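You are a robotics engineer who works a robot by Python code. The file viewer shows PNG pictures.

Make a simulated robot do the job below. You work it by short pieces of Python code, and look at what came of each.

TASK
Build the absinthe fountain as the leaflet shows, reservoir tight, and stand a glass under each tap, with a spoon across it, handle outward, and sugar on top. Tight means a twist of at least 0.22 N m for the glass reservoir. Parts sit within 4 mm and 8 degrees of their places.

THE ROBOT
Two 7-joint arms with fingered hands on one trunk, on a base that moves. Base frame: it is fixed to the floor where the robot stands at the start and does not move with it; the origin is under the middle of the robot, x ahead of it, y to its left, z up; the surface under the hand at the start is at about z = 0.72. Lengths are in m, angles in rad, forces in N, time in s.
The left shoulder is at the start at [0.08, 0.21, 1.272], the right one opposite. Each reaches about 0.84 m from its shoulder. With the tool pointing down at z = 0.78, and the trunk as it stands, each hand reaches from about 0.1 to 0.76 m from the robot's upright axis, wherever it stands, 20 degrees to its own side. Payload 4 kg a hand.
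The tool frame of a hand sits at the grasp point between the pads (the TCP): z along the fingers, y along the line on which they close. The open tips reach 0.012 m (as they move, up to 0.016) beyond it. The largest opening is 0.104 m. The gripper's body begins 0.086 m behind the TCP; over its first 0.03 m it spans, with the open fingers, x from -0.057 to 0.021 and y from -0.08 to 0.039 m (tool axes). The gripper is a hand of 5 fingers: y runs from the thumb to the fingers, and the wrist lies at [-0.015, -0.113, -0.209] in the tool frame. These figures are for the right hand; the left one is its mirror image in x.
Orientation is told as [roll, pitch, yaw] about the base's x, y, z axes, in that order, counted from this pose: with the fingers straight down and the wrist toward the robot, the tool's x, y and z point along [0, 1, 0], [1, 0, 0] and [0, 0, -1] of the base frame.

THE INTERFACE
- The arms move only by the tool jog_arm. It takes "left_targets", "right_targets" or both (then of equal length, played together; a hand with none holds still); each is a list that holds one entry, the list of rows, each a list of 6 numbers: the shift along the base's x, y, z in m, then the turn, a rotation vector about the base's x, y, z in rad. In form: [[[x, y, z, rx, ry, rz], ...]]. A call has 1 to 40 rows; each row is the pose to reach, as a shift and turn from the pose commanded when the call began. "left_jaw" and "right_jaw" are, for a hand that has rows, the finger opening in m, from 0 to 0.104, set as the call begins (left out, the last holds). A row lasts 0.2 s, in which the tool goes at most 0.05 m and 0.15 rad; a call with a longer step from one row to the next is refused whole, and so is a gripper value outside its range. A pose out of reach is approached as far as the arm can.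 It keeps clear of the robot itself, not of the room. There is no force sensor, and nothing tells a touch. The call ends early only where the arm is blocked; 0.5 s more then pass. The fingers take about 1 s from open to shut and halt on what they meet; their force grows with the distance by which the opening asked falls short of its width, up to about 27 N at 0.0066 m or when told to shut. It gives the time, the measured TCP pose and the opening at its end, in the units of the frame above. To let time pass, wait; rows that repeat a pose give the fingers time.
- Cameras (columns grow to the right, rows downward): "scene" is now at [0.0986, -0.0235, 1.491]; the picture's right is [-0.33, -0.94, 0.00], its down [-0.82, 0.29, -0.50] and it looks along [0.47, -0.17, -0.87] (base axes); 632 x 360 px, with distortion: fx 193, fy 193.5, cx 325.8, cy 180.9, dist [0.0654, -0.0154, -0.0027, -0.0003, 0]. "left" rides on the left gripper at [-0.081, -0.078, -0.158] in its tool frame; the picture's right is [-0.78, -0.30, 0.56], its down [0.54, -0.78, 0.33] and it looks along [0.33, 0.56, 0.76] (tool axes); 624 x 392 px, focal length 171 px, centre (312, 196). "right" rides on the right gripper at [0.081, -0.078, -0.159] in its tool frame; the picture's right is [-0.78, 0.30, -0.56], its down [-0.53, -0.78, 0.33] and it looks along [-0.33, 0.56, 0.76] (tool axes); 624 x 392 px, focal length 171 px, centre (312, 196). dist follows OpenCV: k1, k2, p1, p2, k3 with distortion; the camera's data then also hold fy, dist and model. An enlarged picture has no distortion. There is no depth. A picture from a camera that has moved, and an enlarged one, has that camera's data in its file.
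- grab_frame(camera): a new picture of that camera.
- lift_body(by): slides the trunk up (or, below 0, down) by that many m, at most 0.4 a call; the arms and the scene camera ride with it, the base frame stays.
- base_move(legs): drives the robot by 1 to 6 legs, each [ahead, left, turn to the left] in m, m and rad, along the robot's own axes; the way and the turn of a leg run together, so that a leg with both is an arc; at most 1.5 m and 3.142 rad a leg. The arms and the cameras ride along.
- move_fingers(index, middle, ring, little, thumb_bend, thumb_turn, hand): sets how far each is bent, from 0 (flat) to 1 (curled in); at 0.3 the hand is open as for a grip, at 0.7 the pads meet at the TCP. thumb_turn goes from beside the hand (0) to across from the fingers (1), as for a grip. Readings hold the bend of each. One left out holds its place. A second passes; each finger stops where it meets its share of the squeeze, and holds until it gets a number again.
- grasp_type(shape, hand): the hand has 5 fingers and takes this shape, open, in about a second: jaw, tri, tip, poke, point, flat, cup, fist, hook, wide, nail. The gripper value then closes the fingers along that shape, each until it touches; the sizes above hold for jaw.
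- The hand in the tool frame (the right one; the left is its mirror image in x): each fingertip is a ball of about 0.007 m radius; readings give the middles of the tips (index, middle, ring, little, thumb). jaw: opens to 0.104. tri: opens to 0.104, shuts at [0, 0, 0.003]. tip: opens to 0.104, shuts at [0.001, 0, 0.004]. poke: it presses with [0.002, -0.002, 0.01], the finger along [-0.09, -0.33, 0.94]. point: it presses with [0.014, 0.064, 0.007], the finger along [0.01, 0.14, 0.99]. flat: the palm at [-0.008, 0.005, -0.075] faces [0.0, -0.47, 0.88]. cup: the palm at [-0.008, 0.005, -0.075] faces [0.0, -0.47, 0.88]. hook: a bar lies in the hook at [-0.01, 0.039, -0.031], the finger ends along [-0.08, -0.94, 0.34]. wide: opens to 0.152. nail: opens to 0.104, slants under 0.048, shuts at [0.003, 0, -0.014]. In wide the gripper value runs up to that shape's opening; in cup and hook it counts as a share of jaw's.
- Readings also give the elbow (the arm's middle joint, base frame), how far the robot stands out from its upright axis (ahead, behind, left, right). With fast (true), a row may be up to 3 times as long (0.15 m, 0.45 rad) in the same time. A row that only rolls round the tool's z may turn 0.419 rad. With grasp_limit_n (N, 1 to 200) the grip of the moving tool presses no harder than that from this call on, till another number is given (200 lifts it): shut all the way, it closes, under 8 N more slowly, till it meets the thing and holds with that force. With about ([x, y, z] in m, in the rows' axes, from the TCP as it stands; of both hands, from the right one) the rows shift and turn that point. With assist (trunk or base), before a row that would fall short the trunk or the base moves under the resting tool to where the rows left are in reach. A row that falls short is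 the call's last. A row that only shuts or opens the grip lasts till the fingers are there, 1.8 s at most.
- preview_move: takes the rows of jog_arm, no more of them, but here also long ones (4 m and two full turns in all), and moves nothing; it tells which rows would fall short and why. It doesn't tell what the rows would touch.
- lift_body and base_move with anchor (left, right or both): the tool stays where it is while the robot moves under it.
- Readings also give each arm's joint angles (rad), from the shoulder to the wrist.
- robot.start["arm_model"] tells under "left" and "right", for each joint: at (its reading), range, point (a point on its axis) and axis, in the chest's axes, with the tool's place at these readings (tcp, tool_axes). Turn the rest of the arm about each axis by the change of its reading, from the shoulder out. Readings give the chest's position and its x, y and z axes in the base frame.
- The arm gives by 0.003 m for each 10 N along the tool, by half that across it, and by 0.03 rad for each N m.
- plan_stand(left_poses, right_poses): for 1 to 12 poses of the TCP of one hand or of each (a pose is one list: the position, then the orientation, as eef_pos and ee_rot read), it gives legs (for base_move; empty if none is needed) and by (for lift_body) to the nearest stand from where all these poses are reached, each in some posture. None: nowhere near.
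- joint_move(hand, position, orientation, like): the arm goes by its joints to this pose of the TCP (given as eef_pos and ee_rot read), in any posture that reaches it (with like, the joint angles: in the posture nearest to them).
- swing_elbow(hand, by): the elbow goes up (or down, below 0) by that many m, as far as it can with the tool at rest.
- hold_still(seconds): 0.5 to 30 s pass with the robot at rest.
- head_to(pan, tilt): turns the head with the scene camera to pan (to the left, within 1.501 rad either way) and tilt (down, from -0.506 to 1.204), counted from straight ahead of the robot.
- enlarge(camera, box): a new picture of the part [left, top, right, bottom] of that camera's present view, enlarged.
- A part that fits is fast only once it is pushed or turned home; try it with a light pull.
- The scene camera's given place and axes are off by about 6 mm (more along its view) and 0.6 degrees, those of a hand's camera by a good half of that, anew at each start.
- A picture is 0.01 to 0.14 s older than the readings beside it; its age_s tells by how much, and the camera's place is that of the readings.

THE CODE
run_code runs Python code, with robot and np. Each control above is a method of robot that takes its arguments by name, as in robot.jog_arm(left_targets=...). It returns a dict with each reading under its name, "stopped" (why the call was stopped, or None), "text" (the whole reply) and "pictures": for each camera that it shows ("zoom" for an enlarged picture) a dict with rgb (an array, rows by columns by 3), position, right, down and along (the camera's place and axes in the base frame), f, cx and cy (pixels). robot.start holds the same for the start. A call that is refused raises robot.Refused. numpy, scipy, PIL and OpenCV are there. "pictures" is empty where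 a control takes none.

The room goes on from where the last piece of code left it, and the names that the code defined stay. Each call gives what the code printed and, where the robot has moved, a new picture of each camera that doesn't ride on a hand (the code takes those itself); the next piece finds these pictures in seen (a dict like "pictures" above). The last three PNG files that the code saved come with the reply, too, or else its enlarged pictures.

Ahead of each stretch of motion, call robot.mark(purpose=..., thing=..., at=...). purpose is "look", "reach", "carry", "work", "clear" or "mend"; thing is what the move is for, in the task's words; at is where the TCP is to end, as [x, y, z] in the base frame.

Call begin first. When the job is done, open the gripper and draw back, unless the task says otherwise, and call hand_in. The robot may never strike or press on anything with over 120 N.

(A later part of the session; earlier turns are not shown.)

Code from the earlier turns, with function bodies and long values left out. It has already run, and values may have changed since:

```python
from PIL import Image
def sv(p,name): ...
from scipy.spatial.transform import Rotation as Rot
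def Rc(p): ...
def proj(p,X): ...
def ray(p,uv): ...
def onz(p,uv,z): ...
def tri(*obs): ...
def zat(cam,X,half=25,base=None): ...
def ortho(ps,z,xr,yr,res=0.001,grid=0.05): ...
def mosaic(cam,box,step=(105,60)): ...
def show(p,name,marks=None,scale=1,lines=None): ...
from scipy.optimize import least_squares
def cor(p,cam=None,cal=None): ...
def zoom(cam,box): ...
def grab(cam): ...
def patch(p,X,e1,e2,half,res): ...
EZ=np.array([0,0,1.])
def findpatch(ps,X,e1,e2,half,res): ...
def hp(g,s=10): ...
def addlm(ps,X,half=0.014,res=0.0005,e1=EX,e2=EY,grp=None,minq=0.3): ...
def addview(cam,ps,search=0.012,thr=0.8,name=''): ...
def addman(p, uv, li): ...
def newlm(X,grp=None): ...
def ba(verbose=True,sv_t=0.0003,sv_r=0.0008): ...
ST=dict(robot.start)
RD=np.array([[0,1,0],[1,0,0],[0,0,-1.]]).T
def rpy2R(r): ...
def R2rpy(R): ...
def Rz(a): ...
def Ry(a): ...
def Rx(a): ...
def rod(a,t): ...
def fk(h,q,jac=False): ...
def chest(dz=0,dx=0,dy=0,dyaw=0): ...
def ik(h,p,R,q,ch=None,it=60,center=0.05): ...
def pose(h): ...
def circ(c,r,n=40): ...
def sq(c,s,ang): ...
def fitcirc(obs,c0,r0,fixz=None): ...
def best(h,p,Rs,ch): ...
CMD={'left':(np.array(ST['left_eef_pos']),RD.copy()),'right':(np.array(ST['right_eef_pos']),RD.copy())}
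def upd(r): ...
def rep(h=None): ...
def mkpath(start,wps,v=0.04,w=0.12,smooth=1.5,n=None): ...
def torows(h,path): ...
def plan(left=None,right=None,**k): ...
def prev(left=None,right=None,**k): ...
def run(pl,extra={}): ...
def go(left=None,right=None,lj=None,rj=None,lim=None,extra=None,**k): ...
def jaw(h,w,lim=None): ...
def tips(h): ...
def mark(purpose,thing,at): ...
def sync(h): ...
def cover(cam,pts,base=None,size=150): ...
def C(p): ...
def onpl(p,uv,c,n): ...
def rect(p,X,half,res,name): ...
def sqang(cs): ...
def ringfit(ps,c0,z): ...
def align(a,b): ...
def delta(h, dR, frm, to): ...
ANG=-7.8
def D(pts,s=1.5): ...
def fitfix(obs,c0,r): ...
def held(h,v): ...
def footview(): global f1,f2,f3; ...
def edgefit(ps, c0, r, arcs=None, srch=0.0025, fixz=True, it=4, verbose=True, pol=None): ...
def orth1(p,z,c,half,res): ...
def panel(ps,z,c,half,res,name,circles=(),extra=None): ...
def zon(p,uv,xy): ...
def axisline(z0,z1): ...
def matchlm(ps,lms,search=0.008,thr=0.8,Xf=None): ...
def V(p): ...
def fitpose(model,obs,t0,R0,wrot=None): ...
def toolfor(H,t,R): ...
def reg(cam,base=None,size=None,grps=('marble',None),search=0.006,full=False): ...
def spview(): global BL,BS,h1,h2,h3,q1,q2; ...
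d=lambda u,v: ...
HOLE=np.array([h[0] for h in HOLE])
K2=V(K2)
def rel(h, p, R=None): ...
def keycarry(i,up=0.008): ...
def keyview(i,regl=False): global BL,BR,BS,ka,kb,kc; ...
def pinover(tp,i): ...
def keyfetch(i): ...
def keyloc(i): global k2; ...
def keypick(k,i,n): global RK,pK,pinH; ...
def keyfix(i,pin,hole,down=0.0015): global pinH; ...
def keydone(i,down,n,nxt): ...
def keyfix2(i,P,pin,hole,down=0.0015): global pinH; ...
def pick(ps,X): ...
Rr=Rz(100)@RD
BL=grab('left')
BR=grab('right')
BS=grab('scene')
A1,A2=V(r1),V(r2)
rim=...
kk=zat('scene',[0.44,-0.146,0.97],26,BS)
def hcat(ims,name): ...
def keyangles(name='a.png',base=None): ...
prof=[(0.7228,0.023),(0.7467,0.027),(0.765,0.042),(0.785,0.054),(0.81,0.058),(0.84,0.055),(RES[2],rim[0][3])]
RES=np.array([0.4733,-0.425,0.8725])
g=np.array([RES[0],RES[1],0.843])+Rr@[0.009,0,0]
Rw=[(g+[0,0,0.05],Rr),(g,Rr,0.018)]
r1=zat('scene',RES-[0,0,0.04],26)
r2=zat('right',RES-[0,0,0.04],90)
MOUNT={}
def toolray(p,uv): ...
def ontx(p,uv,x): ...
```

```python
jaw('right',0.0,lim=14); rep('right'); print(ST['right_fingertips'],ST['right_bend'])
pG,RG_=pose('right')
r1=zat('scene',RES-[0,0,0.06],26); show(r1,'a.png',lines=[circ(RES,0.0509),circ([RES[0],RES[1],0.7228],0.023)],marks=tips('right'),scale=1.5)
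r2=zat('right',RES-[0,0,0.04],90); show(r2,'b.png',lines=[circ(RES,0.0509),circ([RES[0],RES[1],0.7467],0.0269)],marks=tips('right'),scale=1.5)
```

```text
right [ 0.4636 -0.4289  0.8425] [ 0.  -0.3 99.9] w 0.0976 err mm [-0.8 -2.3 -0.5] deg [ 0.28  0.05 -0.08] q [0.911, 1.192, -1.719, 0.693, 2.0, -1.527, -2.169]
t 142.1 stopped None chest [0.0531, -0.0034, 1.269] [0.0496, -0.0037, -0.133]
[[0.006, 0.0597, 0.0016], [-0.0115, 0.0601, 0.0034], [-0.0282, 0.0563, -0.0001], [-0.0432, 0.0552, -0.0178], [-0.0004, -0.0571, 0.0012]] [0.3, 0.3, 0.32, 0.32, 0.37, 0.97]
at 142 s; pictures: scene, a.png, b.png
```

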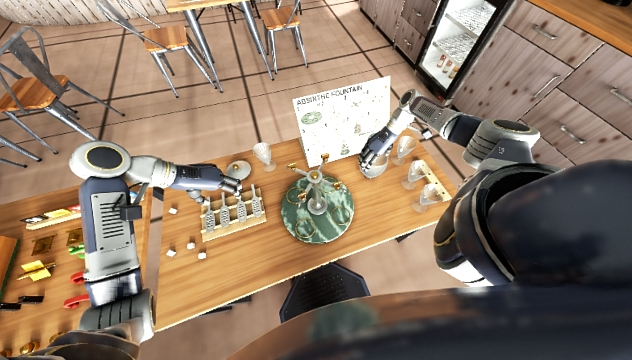

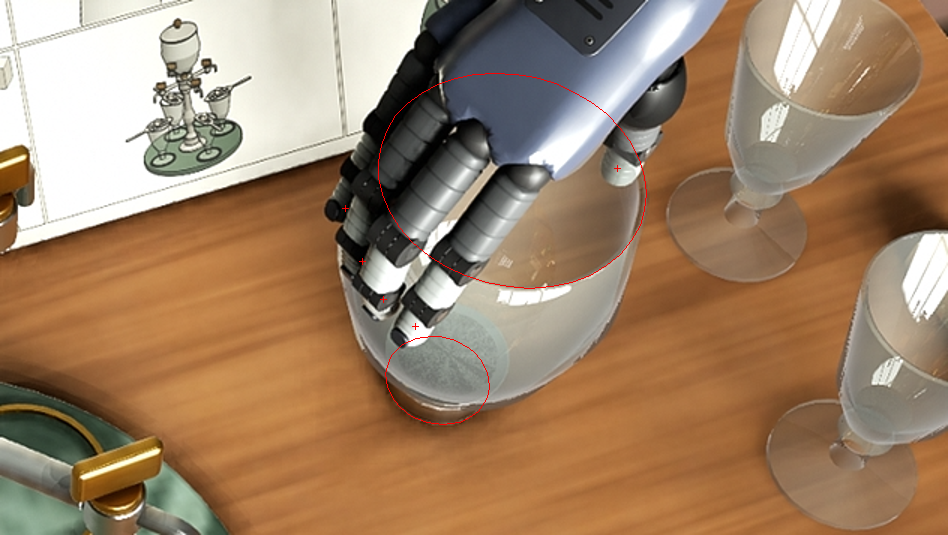

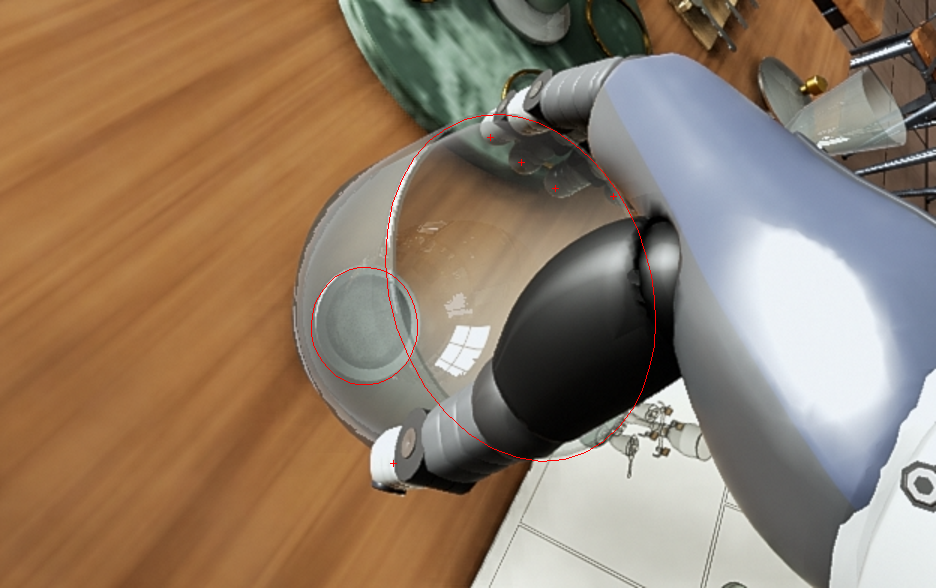

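```python
resH=RG_.T@(np.array([RES[0],RES[1],0.7228])-pG); resA=RG_.T@EZ; print(resH,resA)
c,R=CMD['right']
mark('carry','glass reservoir',[0.44,-0.146,1.10])
go(right=[(c+[0,0,0.03],R)],v=0.012); rep('right'); print(ST['right_fingertips'])
def reslines(h='right'):
    p,R=pose(h); b=p+R@resH; a=R@resA; Q=align(EZ,a)
    return [b+(circ([0,0,z],r))@Q.T for z,r in [(0,0.023),(0.0239,0.0269),(0.1497,0.0509)]]
r1=zat('scene',RES-[0,0,0.04],26); show(r1,'a.png',lines=reslines(),scale=1.5)
r2=zat('right',RES-[0,0,0.01],90); show(r2,'b.png',lines=reslines(),scale=1.5)
```

```text
[-0.0102  0.0016  0.1197] [ 0.     0.005 -1.   ]
right [ 0.4647 -0.4277  0.8745] [ 0.1 -0.2 99.9] w 0.1043 err mm [ 0.3 -1.1  1.5] deg [ 0.15  0.14 -0.08] q [0.955, 1.241, -1.693, 0.794, 1.993, -1.56, -2.094]
t 144.1 stopped None chest [0.0528, -0.0045, 1.2702] [0.0496, -0.0037, -0.133]
[[0.0072, 0.0629, 0.0011], [-0.0106, 0.0572, 0.0036], [-0.0279, 0.0542, 0.0015], [-0.0421, 0.0501, -0.0151], [0.0002, -0.0618, 0.0009]]
at 144 s; pictures: scene, a.png, b.png
```

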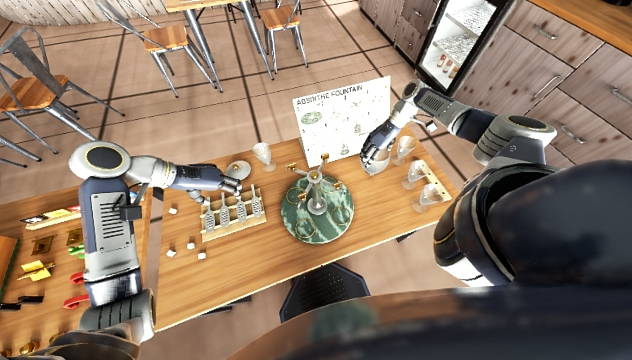

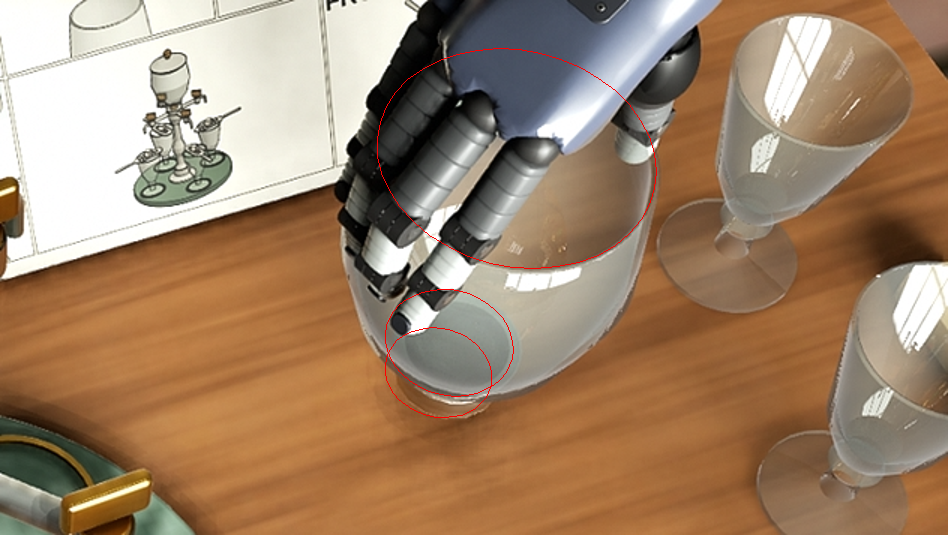

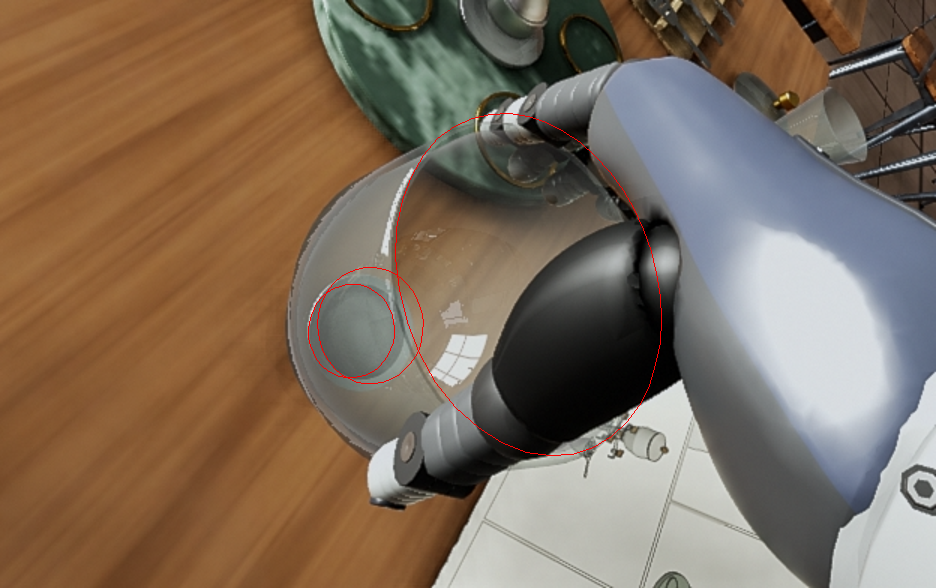

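```python
def screwpose(yaw,zt,cen,H=None):
    R=Rz(yaw)@RD; H=resH if H is None else H; p=np.array([cen[0],cen[1],0])-R@np.array([H[0],H[1],0]); p[2]=zt; return p,R
cen=np.array([0.441,-0.1465])
for dz in (0,0.08,0.16):
    ch=chest(dz); q=np.array(ST['right_joint angles'])
    for p,R in mkpath(CMD['right'],[([0.46,-0.36,1.12],Rr),screwpose(100,1.095,cen)]): q,e,m,P=ik('right',p,R,q,ch,it=15)
    out=[]
    for y in range(100,-181,-10):
        q,e,m,P=ik('right',*screwpose(y,1.095,cen),q,ch,it=20); out.append((y,round(m,2) if e<1e-3 else -1))
        if y in(100,0,-100): print(y,q,P[3])
    print(dz,[(y,float(m)) for y,m in out])
Rw=[([0.465,-0.40,1.05],Rr),([0.455,-0.31,1.16],Rr),screwpose(100,1.15,cen),screwpose(100,1.10,cen)]
rows=torows('right',[w for w in Rw]+[screwpose(y,1.095,cen) for y in range(80,-161,-20)])
rows=torows('right',Rw)
r=robot.preview_move(right_targets=[torows('right',Rw+[screwpose(y,1.095,cen) for y in range(80,-161,-20)])]); print(r['text'])
```

```text
100 [ 0.7674  1.4057 -1.2923  1.6896  1.9668 -1.4925 -0.9452] [ 0.2676 -0.4667  1.215 ]
0 [ 0.6556  1.6435 -1.4462  2.1917  1.065  -1.52    1.4038] [ 0.2965 -0.4502  1.289 ]
-100 [ 0.0796  2.0083 -1.9297  1.5318  1.8947 -1.894   2.9034] [ 0.3591 -0.2991  1.4032]
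0 [(100, 0.51), (90, 0.59), (80, 0.66), (70, 0.64), (60, 0.56), (50, 0.5), (40, 0.44), (30, 0.4), (20, 0.37), (10, 0.36), (0, 0.37), (-10, 0.4), (-20, 0.33), (-30, 0.27), (-40, 0.23), (-50, 0.19), (-60, 0.16), (-70, 0.14), (-80, 0.13), (-90, 0.12), (-100, 0.1), (-110, 0.0), (-120, 0.0), (-130, -1.0), (-140, -1.0), (-150, -1.0), (-160, -1.0), (-170, -1.0), (-180, -1.0)]
100 [ 0.8023  1.2465 -1.4444  1.6843  1.8153 -1.396  -1.0523] [ 0.2517 -0.4635  1.2518]
0 [ 0.68    1.2737 -1.6358  2.1847  0.6595 -1.5403  1.3309] [ 0.2824 -0.446   1.2632]
-100 [ 0.0508  1.8144 -2.0125  1.5266  1.75   -1.793   2.9788] [ 0.3813 -0.2948  1.4304]
0.08 [(100, 0.61), (90, 0.69), (80, 0.72), (70, 0.64), (60, 0.57), (50, 0.5), (40, 0.45), (30, 0.41), (20, 0.38), (10, 0.37), (0, 0.38), (-10, 0.38), (-20, 0.32), (-30, 0.28), (-40, 0.25), (-50, 0.23), (-60, 0.21), (-70, 0.21), (-80, 0.2), (-90, 0.12), (-100, 0.02), (-110, 0.0), (-120, 0.0), (-130, -1.0), (-140, -1.0), (-150, -1.0), (-160, -1.0), (-170, -1.0), (-180, -1.0)]
100 [ 0.8246  1.0574 -1.543   1.6067  1.6469 -1.3399 -1.1774] [ 0.2333 -0.4483  1.282 ]
0 [ 0.9086  0.4903 -1.6323  2.0854  0.0771 -1.5287  0.7432] [ 0.1544 -0.3558  1.1659]
-100 [-1.3818  1.0117  1.3924  1.4498 -1.6414 -1.6655  1.5561] [0.1629 0.0226 1.268 ]
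0.16 [(100, 0.67), (90, 0.74), (80, 0.8), (70, 0.73), (60, 0.66), (50, 0.6), (40, 0.54), (30, 0.5), (20, 0.48), (10, 0.47), (0, 0.48), (-10, 0.37), (-20, 0.28), (-30, 0.19), (-40, 0.09), (-50, 0.02), (-60, 0.03), (-70, 0.06), (-80, 0.13), (-90, 0.25), (-100, 0.34), (-110, 0.37), (-120, 0.34), (-130, 0.3), (-140, 0.26), (-150, 0.22), (-160, 0.19), (-170, 0.17), (-180, 0.15)]
right hand would fall short: row 14, 15, 16 (row 14: joint 6, 7 at its end (1 is at the shoulder); short by 0.002 m and 0.506 rad; another posture of the arm reaches the last pose; with assist the robot looks for a place from which the rows are in reach)
right fingertips at the last pose, as now bent (base frame): [[0.391, -0.183, 1.095], [0.39, -0.165, 1.092], [0.387, -0.148, 1.095], [0.386, -0.133, 1.111], [0.505, -0.134, 1.095]]
at 144 s; pictures: scene
```

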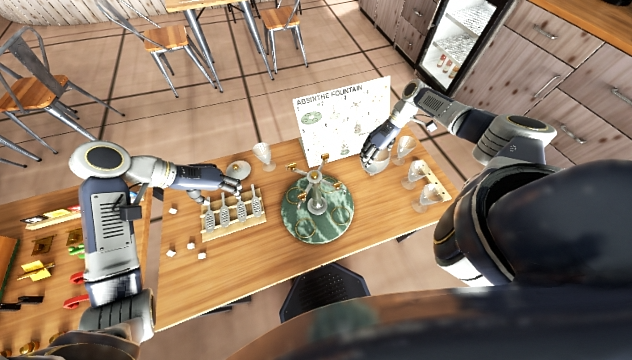

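```python
resH=np.array([-0.007,0.0005,0.1205])
ch=chest(0); q=np.array(ST['right_joint angles'])
Rw=[([0.465,-0.41,1.04],Rz(110)@RD),([0.455,-0.32,1.16],Rz(130)@RD),screwpose(150,1.155,cen),screwpose(150,1.119,cen)+(0.015,)]
for p,R in mkpath(CMD['right'],Rw): q,e,m,P=ik('right',p,R,q,ch,it=15)
print(q,e,m,P[3],P[5])
prev(right=Rw,v=0.03)
go(right=Rw,v=0.03); rep('right'); print(ST['right_fingertips'])
STUD=np.array([cen[0],cen[1],0.9867])
def resview(regs=False):
    global ra,rb,rc,BL,BR,BS
    BL=grab('left');BR=grab('right');BS=grab('scene')
    if regs: reg('left',BL)
    ra=zat('left',STUD+[0,0,0.01],24,BL); rb=zat('scene',STUD+[0,0,0.05],32,BS); rc=zat('right',STUD+[0,0,0.07],75,BR)
    for f,n in zip([ra,rb,rc],'abc'): show(V(f),n+'.png',lines=reslines()+[circ(STUD,0.0095)],scale=1.5)
resview(True)
```

```text
[ 0.4662  1.6282 -1.4312  1.3293  2.2361 -1.8796 -1.7357] 1.0192859188370629e-05 0.12748781585692304 [ 0.336  -0.4093  1.2842] [ 0.5437 -0.1965  1.3283]
21 rows: every row is in reach
right fingertips at the last pose, as now bent (base frame): [[0.382, -0.128, 1.119], [0.395, -0.115, 1.116], [0.406, -0.101, 1.119], [0.417, -0.091, 1.135], [0.493, -0.184, 1.119]]
right [ 0.4403 -0.1542  1.121 ] [ -0.1   0.  150. ] w 0.1041 err mm [ 2.4 -1.4  2. ] deg [ 0.05 -0.03  0.  ] q [0.476, 1.679, -1.489, 1.332, 2.29, -1.845, -1.766]
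t 149.4 stopped None chest [0.0541, -0.0033, 1.2714] [0.0496, -0.0037, -0.133]
[[0.0062, 0.0624, 0.0009], [-0.0105, 0.0568, 0.0034], [-0.0267, 0.0536, 0.0008], [-0.0421, 0.0501, -0.0151], [-0.0008, -0.0632, 0.0004]]
left 74 dv [ 0.2  0.4 -0.6 -0.4  0.1 -0.7]
at 149 s; pictures: scene, a.png, b.png, c.png
```

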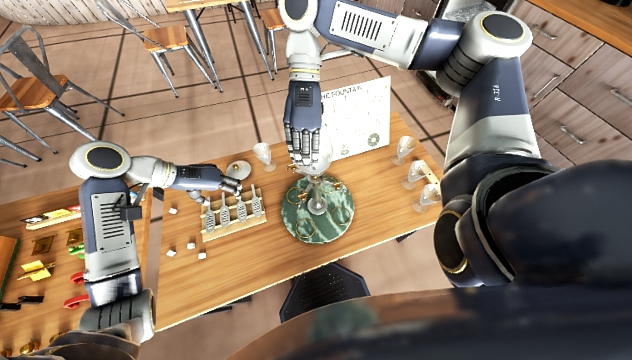

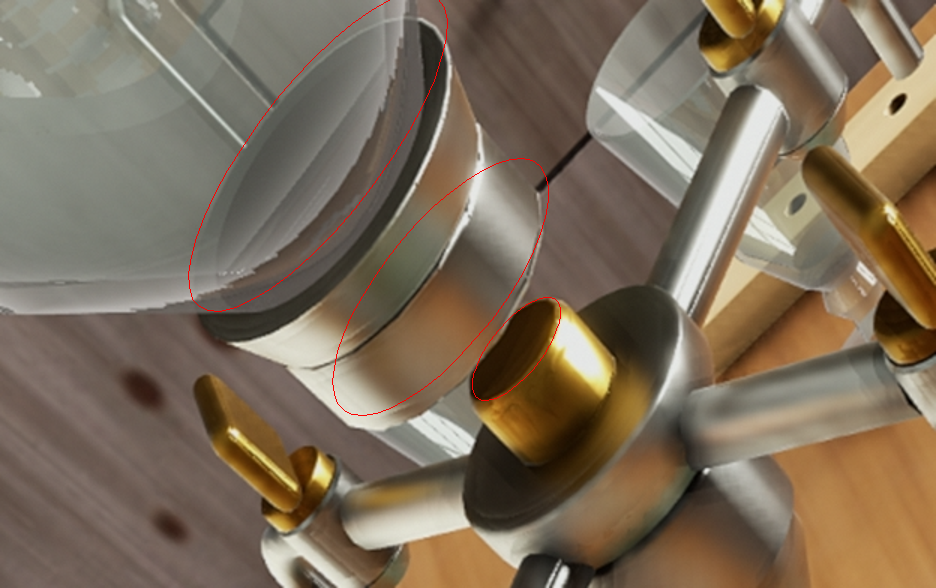

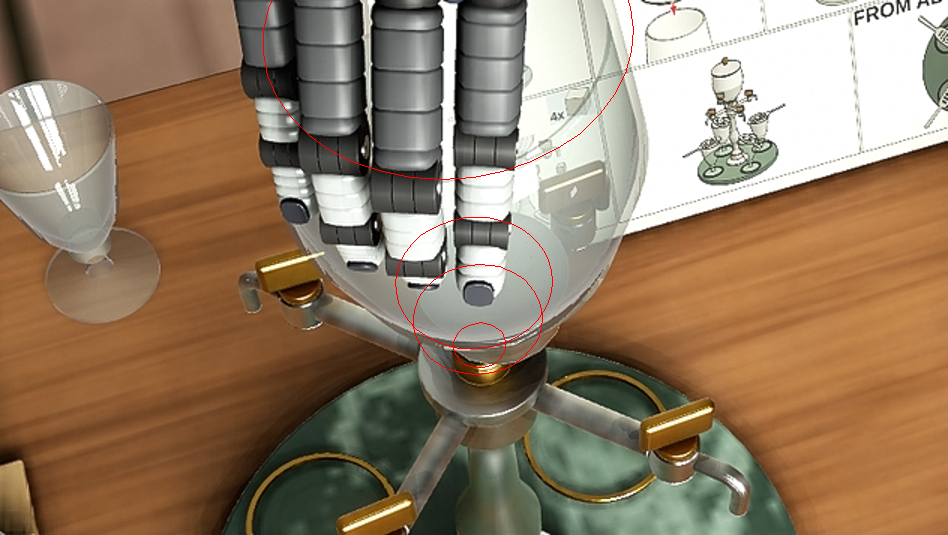

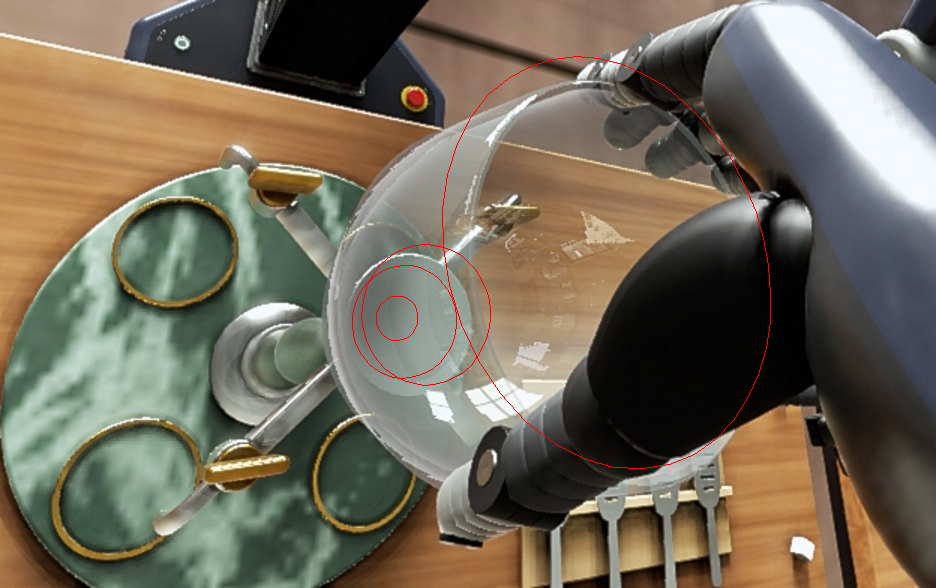

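```python
def fitrev(obs,b0,a0=EZ,free=()):
    # obs: (pic, points(1.5x), height, radius); free: indices of obs whose height and radius are fitted too
    def f(x):
        a=Rot.from_rotvec([x[3],x[4],0]).as_matrix()@a0; e=[]
        for k,(p,uvs,z,r) in enumerate(obs):
            if k in free: j=5+2*free.index(k); z+=x[j]; r+=x[j+1]
            c=x[:3]+a*z
            for uv in D(uvs):
                o,dd=ray(p,uv); X=o+dd*((c-o)@a)/(dd@a); v=X-c; n=v/np.linalg.norm(v); t=np.cross(a,n); m=np.cross(dd,t); m/=np.linalg.norm(m)
                e.append((np.linalg.norm(v)-r)*abs(n@m)*1000)
        return np.array(e+list(x[5:]*100))
    s=least_squares(f,np.concatenate([b0,np.zeros(2+2*len(free))]),x_scale=0.001,loss='soft_l1',f_scale=0.5)
    a=Rot.from_rotvec([s.x[3],s.x[4],0]).as_matrix()@a0
    print('base',s.x[:3],'axis',a,'tilt',round(np.degrees(np.arccos(a[2])),2),'extra',s.x[5:],'res',np.round(s.fun,1))
    return s.x[:3],a
reg('right',BR,grps=('marble',))
RA,RB,RC=V(ra),V(rb),V(rc)
b_,a_=fitrev([(RA,[(540,200),(541,240),(527,288),(430,408),(385,431),(355,425)],0,0.023),
 (RA,[(425,20),(446,50),(440,110),(400,200),(330,295),(260,338),(215,335),(200,318)],0.0239,0.028),
 (RB,[(622,30),(610,90),(580,135),(530,160)],0.1497,0.0509),(RB,[(480,365),(520,360),(550,340)],0,0.023),
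 (RC,[(478,240),(490,160),(530,98),(590,82),(660,100),(490,330),(520,395),(640,490),(700,470),(735,430)],0.1497,0.0509),
 (RC,[(352,310),(375,265),(410,254),(455,275),(476,330),(455,380),(410,396),(365,365)],0.0239,0.0269)],[0.443,-0.15,1.0],free=[1])
pR,RR=pose('right'); resH=RR.T@(b_-pR); resA=RR.T@a_; print(resH,resA)
for f,n in zip([ra,rb,rc],'abc'): show(V(f),n+'.png',lines=reslines()+[circ(STUD,0.0095)],scale=1.5)
```

```text
right 26 dv [-0.3  0.   0.2 -0.7 -0.5  1.2]
base [ 0.446  -0.1551  0.9971] axis [0.0028 0.0899 0.9959] tilt 5.16 extra [-0.0005 -0.0014] res [-0.  -0.1  0.  -0.1  0.  -0.9  0.4  0.1 -0.4 -0.3  0.5  0.3 -0.2 -0.3  3.9  4.3  4.4  1.1 -0.3 -0.   1.2 -0.9 -0.8 -0.3 -1.6 -0.2 -0.2  0.   2.   0.6 -0.4
 -0.6  0.5 -0.3 -0.8  0.6  1.2  0.3 -1.3 -0.  -0.1]
[-0.002  -0.0054  0.1239] [-0.0803  0.0425 -0.9959]
at 149 s; pictures: a.png, b.png, c.png
```

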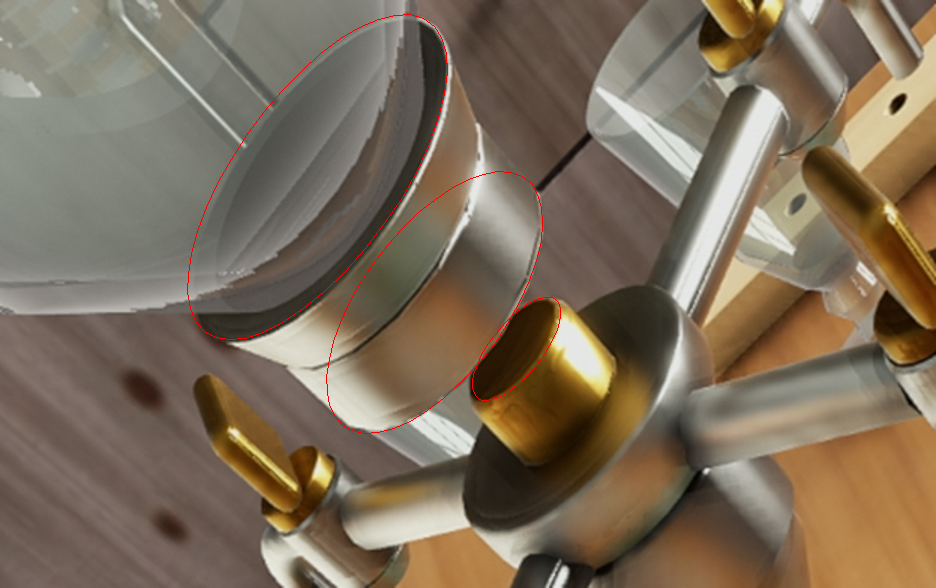

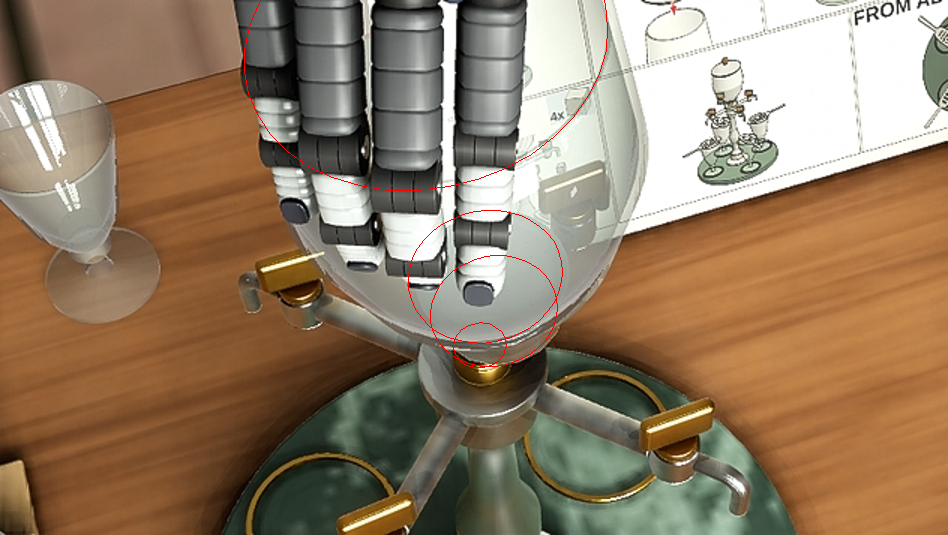

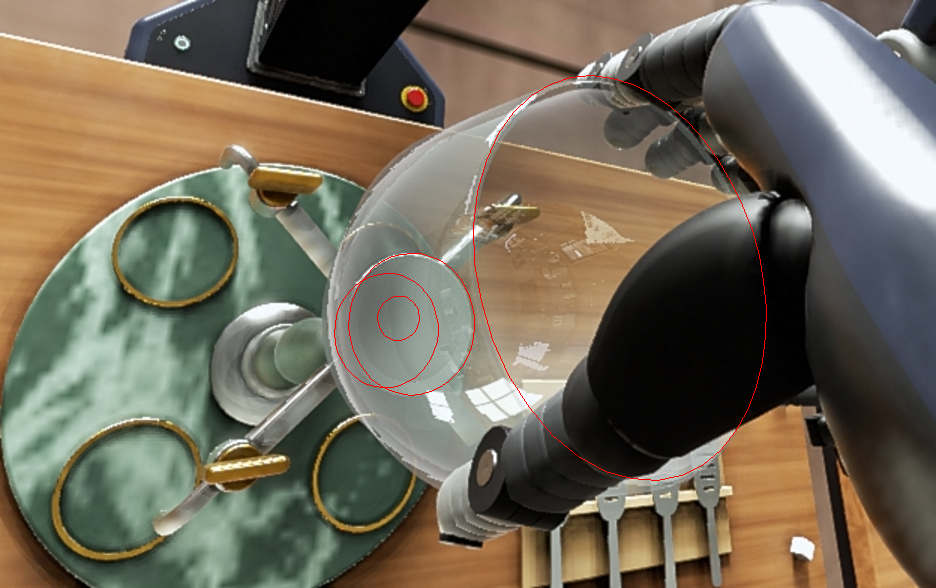

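```python
sd=tri((V(kk),d(471,240)),(RA,d(516,349))); print(sd); STUD=sd[0]
w=delta('right',align(a_,EZ),b_,STUD+[0,0,0.004]); print(w[0],np.degrees(R2rpy(w[1])))
prev(right=[w])
go(right=[w],v=0.006,w=0.03); rep('right'); print(ST['right_fingertips'])
resview()
```

```text
(array([ 0.4409, -0.1471,  0.9863]), [0.0002, 0.0002])
[ 0.4325 -0.156   1.1118] [ -4.5509  -2.436  150.0968]
3 rows: every row is in reach
right fingertips at the last pose, as now bent (base frame): [[0.377, -0.13, 1.114], [0.391, -0.118, 1.112], [0.401, -0.106, 1.116], [0.411, -0.096, 1.133], [0.488, -0.187, 1.11]]
right [ 0.4354 -0.1559  1.1129] [ -4.6  -2.5 150. ] w 0.1051 err mm [2.9 0.1 1.1] deg [ 0.07  0.06 -0.1 ] q [0.545, 1.634, -1.471, 1.379, 2.302, -1.808, -1.819]
t 150.9 stopped None chest [0.0541, -0.0035, 1.2713] [0.0496, -0.0037, -0.133]
[[0.0062, 0.0619, 0.002], [-0.0105, 0.0568, 0.0038], [-0.0271, 0.0541, 0.0006], [-0.0421, 0.0501, -0.0151], [0.0001, -0.0608, 0.0013]]
at 151 s; pictures: scene, a.png, b.png, c.png
```

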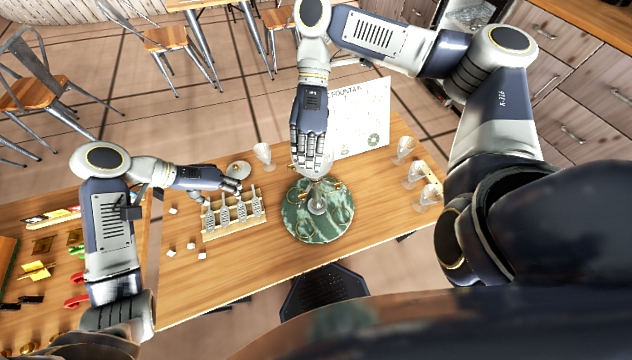

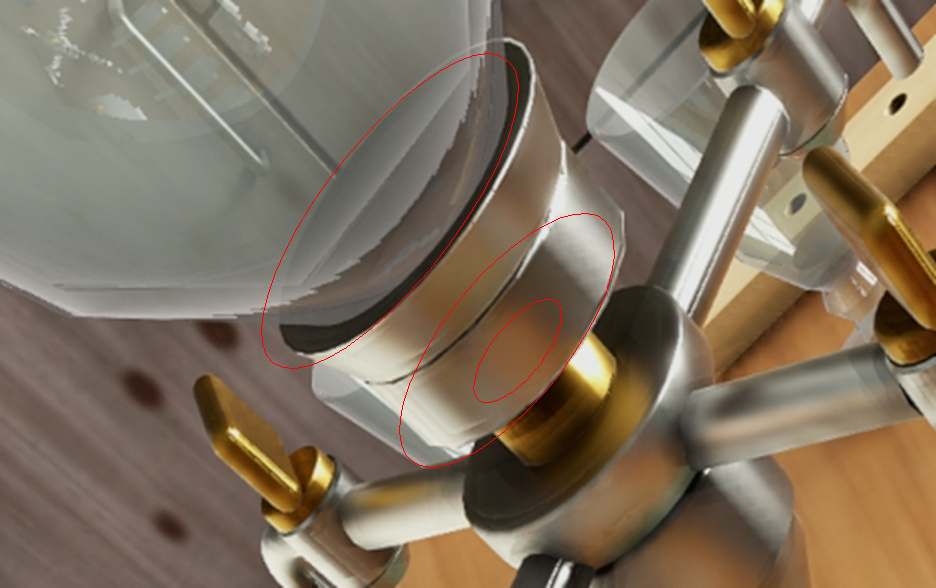

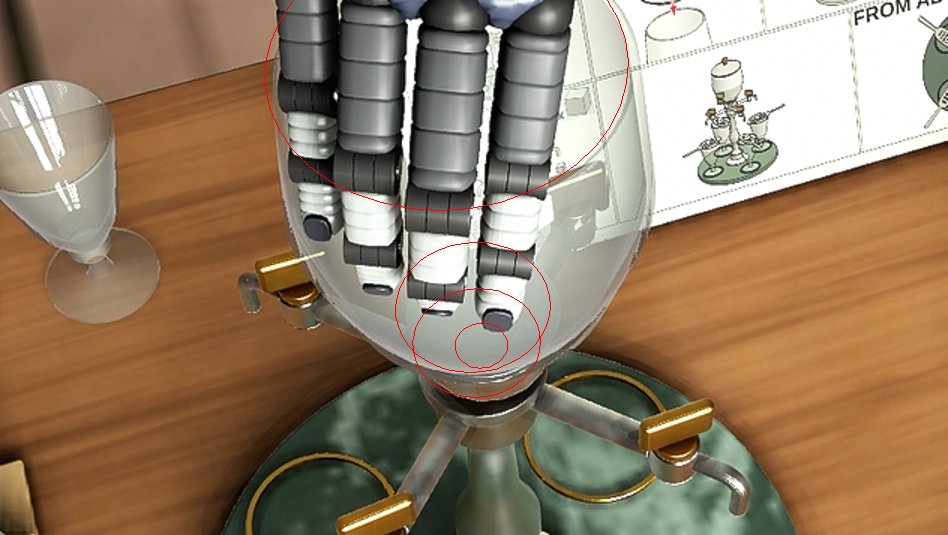

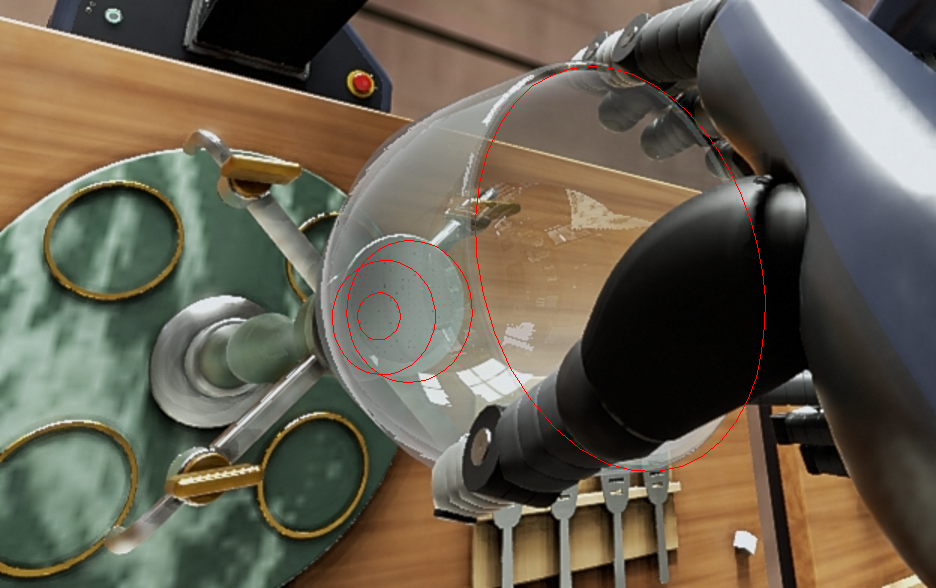

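```python
reg('right',BR,grps=('marble',))
RA,RB,RC=V(ra),V(rb),V(rc)
b_,a_=fitrev([(RA,[(623,215),(624,250),(600,312),(550,385),(495,432),(455,450),(430,443)],0,0.023),
 (RA,[(507,38),(530,60),(527,120),(490,205),(420,295),(340,345),(300,353),(280,330)],0.0234,0.0266),
 (RB,[(638,60),(625,130),(590,175),(550,195)],0.1497,0.0515),(RB,[(440,392),(480,402),(520,392),(545,368)],0,0.023),
 (RC,[(464,230),(475,160),(510,88),(575,61),(650,85),(475,320),(505,375),(640,470),(700,452),(730,418)],0.1497,0.0515),
 (RC,[(340,300),(360,250),(400,234),(445,255),(466,310),(445,360),(400,378)],0.0239,0.0269)],[0.441,-0.147,0.99])
pR,RR=pose('right'); resH=RR.T@(b_-pR); resA=RR.T@a_; print(resH,resA,b_-STUD)
print('stud in left view',onz(RA,d(516,349),STUD[2]))
```

```text
right 27 dv [ 0.2 -0.1  0.2  0.5  1.5 -1.4]
base [ 0.4384 -0.1472  0.9887] axis [0.0079 0.0017 1.    ] tilt 0.46 extra [] res [-0.1 -0.2 -0.3 -0.1 -0.1 -0.1 -0.8  0.5  0.1  0.3  0.7  0.8 -0.2 -0.1  0.   0.1  1.   1.9  0.6  0.9 -0.3 -0.1  0.6 -0.3 -0.9  0.2 -0.6 -1.1  0.7 -0.2  0.3
  0.8  0.6 -0.3  0.8  0.3 -0.4  0.5  0.8  0.5]
[ 0.001  -0.0037  0.1245] [-0.0853  0.038  -0.9956] [-0.0025 -0.0001  0.0023]
stud in left view [ 0.4409 -0.1474  0.9863]
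at 151 s; pictures: 664_zoom.png, 665_zoom.png
```

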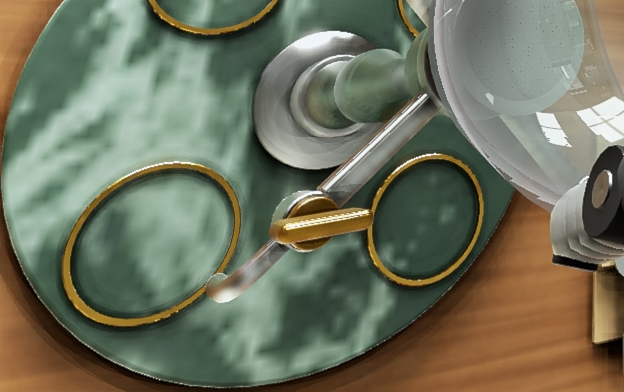

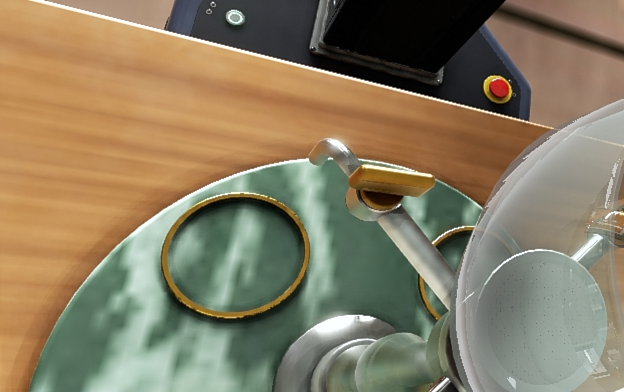

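```python
c,R=CMD['right']; e0=pose('right')[0]-c
go(right=[(c+[0.0024,0,-0.0005],R),(c+[0.0024,0,-0.0075],R)],v=0.002); rep('right'); print(ST['right_fingertips'])
def collar(name='a.png',zs=(0.9745,0.9785,0.9825,0.9865)):
    global ra
    ra=zat('left',STUD+[0,0,0.003],20); show(V(ra),name,lines=[circ([STUD[0],STUD[1],z],0.023)[2:19] for z in zs],scale=1.5)
collar()
```

```text
right [ 0.436  -0.1554  1.1119] [ -5.   -2.3 150.1] w 0.104 err mm [1.1 0.6 7.6] deg [ 0.3  -0.34 -0.06] q [0.541, 1.627, -1.47, 1.37, 2.293, -1.808, -1.826]
t 152.5 stopped None chest [0.0522, -0.0029, 1.2705] [0.0496, -0.0037, -0.133]
[[0.0061, 0.062, 0.001], [-0.011, 0.0584, 0.003], [-0.0283, 0.0551, 0.0013], [-0.0432, 0.05, -0.0151], [-0.0001, -0.0648, -0.0003]]
at 153 s; pictures: scene, a.png
```

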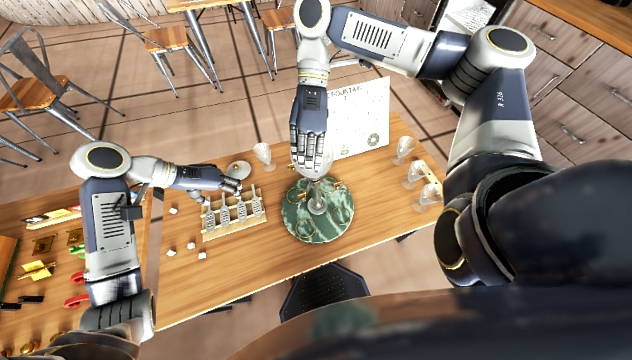

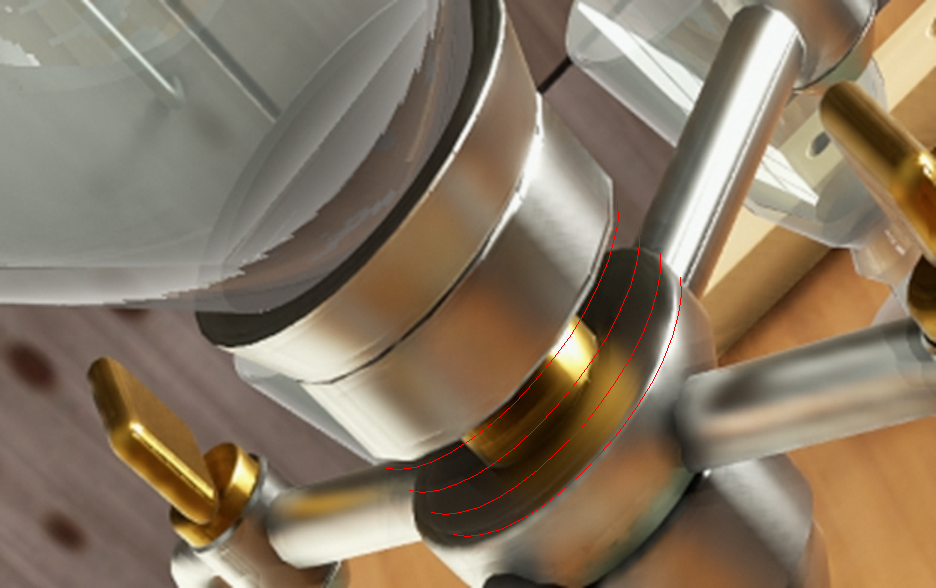

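```python
c,R=CMD['right']
mark('mend','glass reservoir',c+[0.001,0,0.0085])
go(right=[(c+[0,0,0.0085],R),(c+[0.001,0,0.0085],R)],v=0.004); rep('right'); print(ST['right_fingertips'])
resview()
```

```text
right [ 0.4376 -0.1572  1.1125] [ -4.6  -2.4 149.9] w 0.1038 err mm [ 1.7 -1.2 -0.3] deg [ 0.06 -0.07 -0.16] q [0.539, 1.658, -1.48, 1.361, 2.325, -1.813, -1.829]
t 153.8 stopped None chest [0.0538, -0.0032, 1.2661] [0.0497, -0.0037, -0.133]
[[0.0061, 0.062, 0.001], [-0.011, 0.0575, 0.0045], [-0.0268, 0.0544, 0.0022], [-0.0432, 0.05, -0.0151], [-0.0001, -0.0648, -0.0003]]
at 154 s; pictures: scene, a.png, b.png, c.png
```

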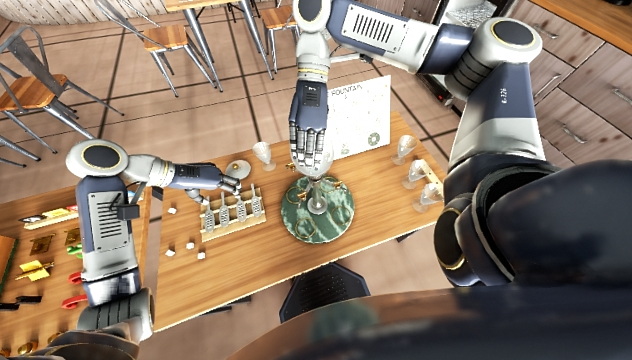

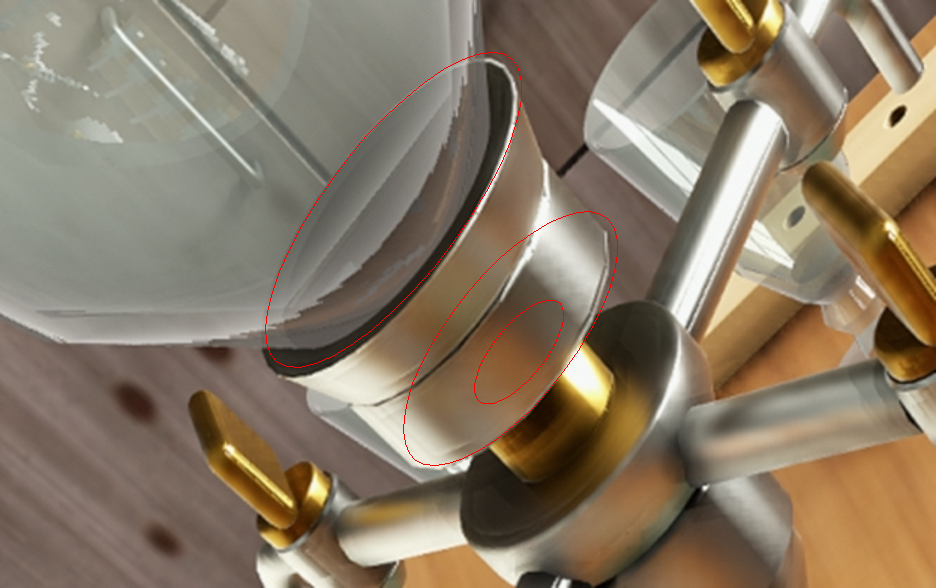

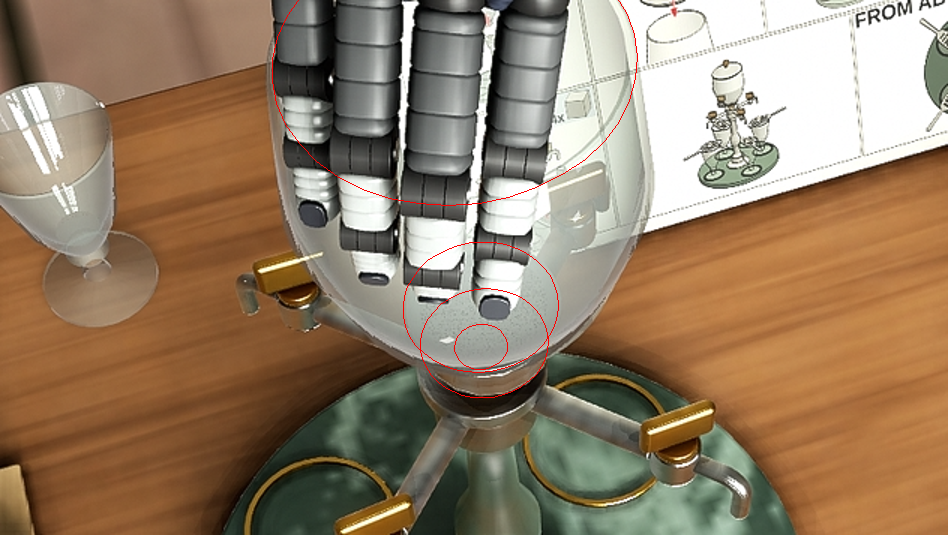

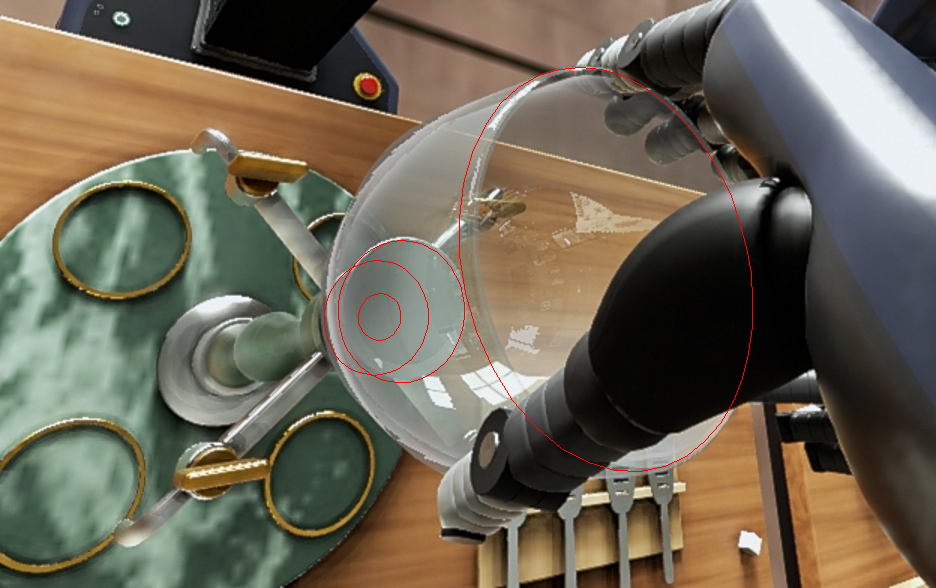

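```python
reg('left',BL); reg('right',BR,grps=('marble',))
RA,RB,RC=V(ra),V(rb),V(rc)
b_,a_=fitrev([(RA,[(607,232),(608,268),(585,330),(535,402),(480,450),(440,466),(415,460)],0,0.023),
 (RA,[(490,57),(514,80),(511,140),(474,225),(404,315),(324,367),(284,376),(264,352)],0.0234,0.0266),
 (RB,[(440,388),(480,398),(520,388),(543,364)],0,0.023),
 (RC,[(469,230),(481,160),(516,94),(582,67),(655,92),(481,320),(511,378),(645,474),(700,457),(735,420)],0.1497,0.0515),
 (RC,[(340,303),(361,253),(402,237),(446,258),(467,313),(446,363),(402,381)],0.0239,0.0269)],[0.441,-0.147,0.99])
hub=fitcirc([(RA,D([(461,510),(475,545),(520,543),(580,500),(640,430),(675,360),(672,315),(645,301)])),(RB,D([(422,385),(445,410),(483,418),(520,408),(543,385)]))],[0.441,-0.147,0.9745],0.024); print('hub',hub)
print(b_-STUD,b_[:2]-hub[0][:2])
panel([RA,RB],b_[2],STUD,0.035,0.000125,'a.png',[0.023]); panel([RA,RB],0.9745,STUD,0.035,0.000125,'b.png',[0.0235,0.011])
```

```text
left 77 dv [ 0.4 -1.2 -0.5 -0.2  0.3  0.6]
right 27 dv [-0.4  0.2 -0.3 -1.4 -1.4 -0.3]
base [ 0.4402 -0.1493  0.9892] axis [0.0163 0.0153 0.9997] tilt 1.28 extra [] res [-0.1 -0.2 -0.3 -0.2 -0.2 -0.4 -0.9  0.4  0.3  0.4  0.6  0.6 -0.1  0.3  0.2  1.8  0.3 -0.1 -0.7  0.1 -0.2  0.6 -0.2 -1.   0.3 -0.7 -0.3  0.3  0.7  0.5  1.2
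  0.3 -0.7  0.2  0.6  0.5]
hub (array([ 0.4413, -0.1473,  0.975 ,  0.0235]), array([-0.4,  0.4,  0.3, -0.7, -0.5,  0.4, -0. , -0.9,  0.3,  0.4, -0.1,  0.2,  0.6,  0. ]))
[-0.0006 -0.0022  0.0029] [-0.001 -0.002]
at 154 s; pictures: a.png, b.png
```

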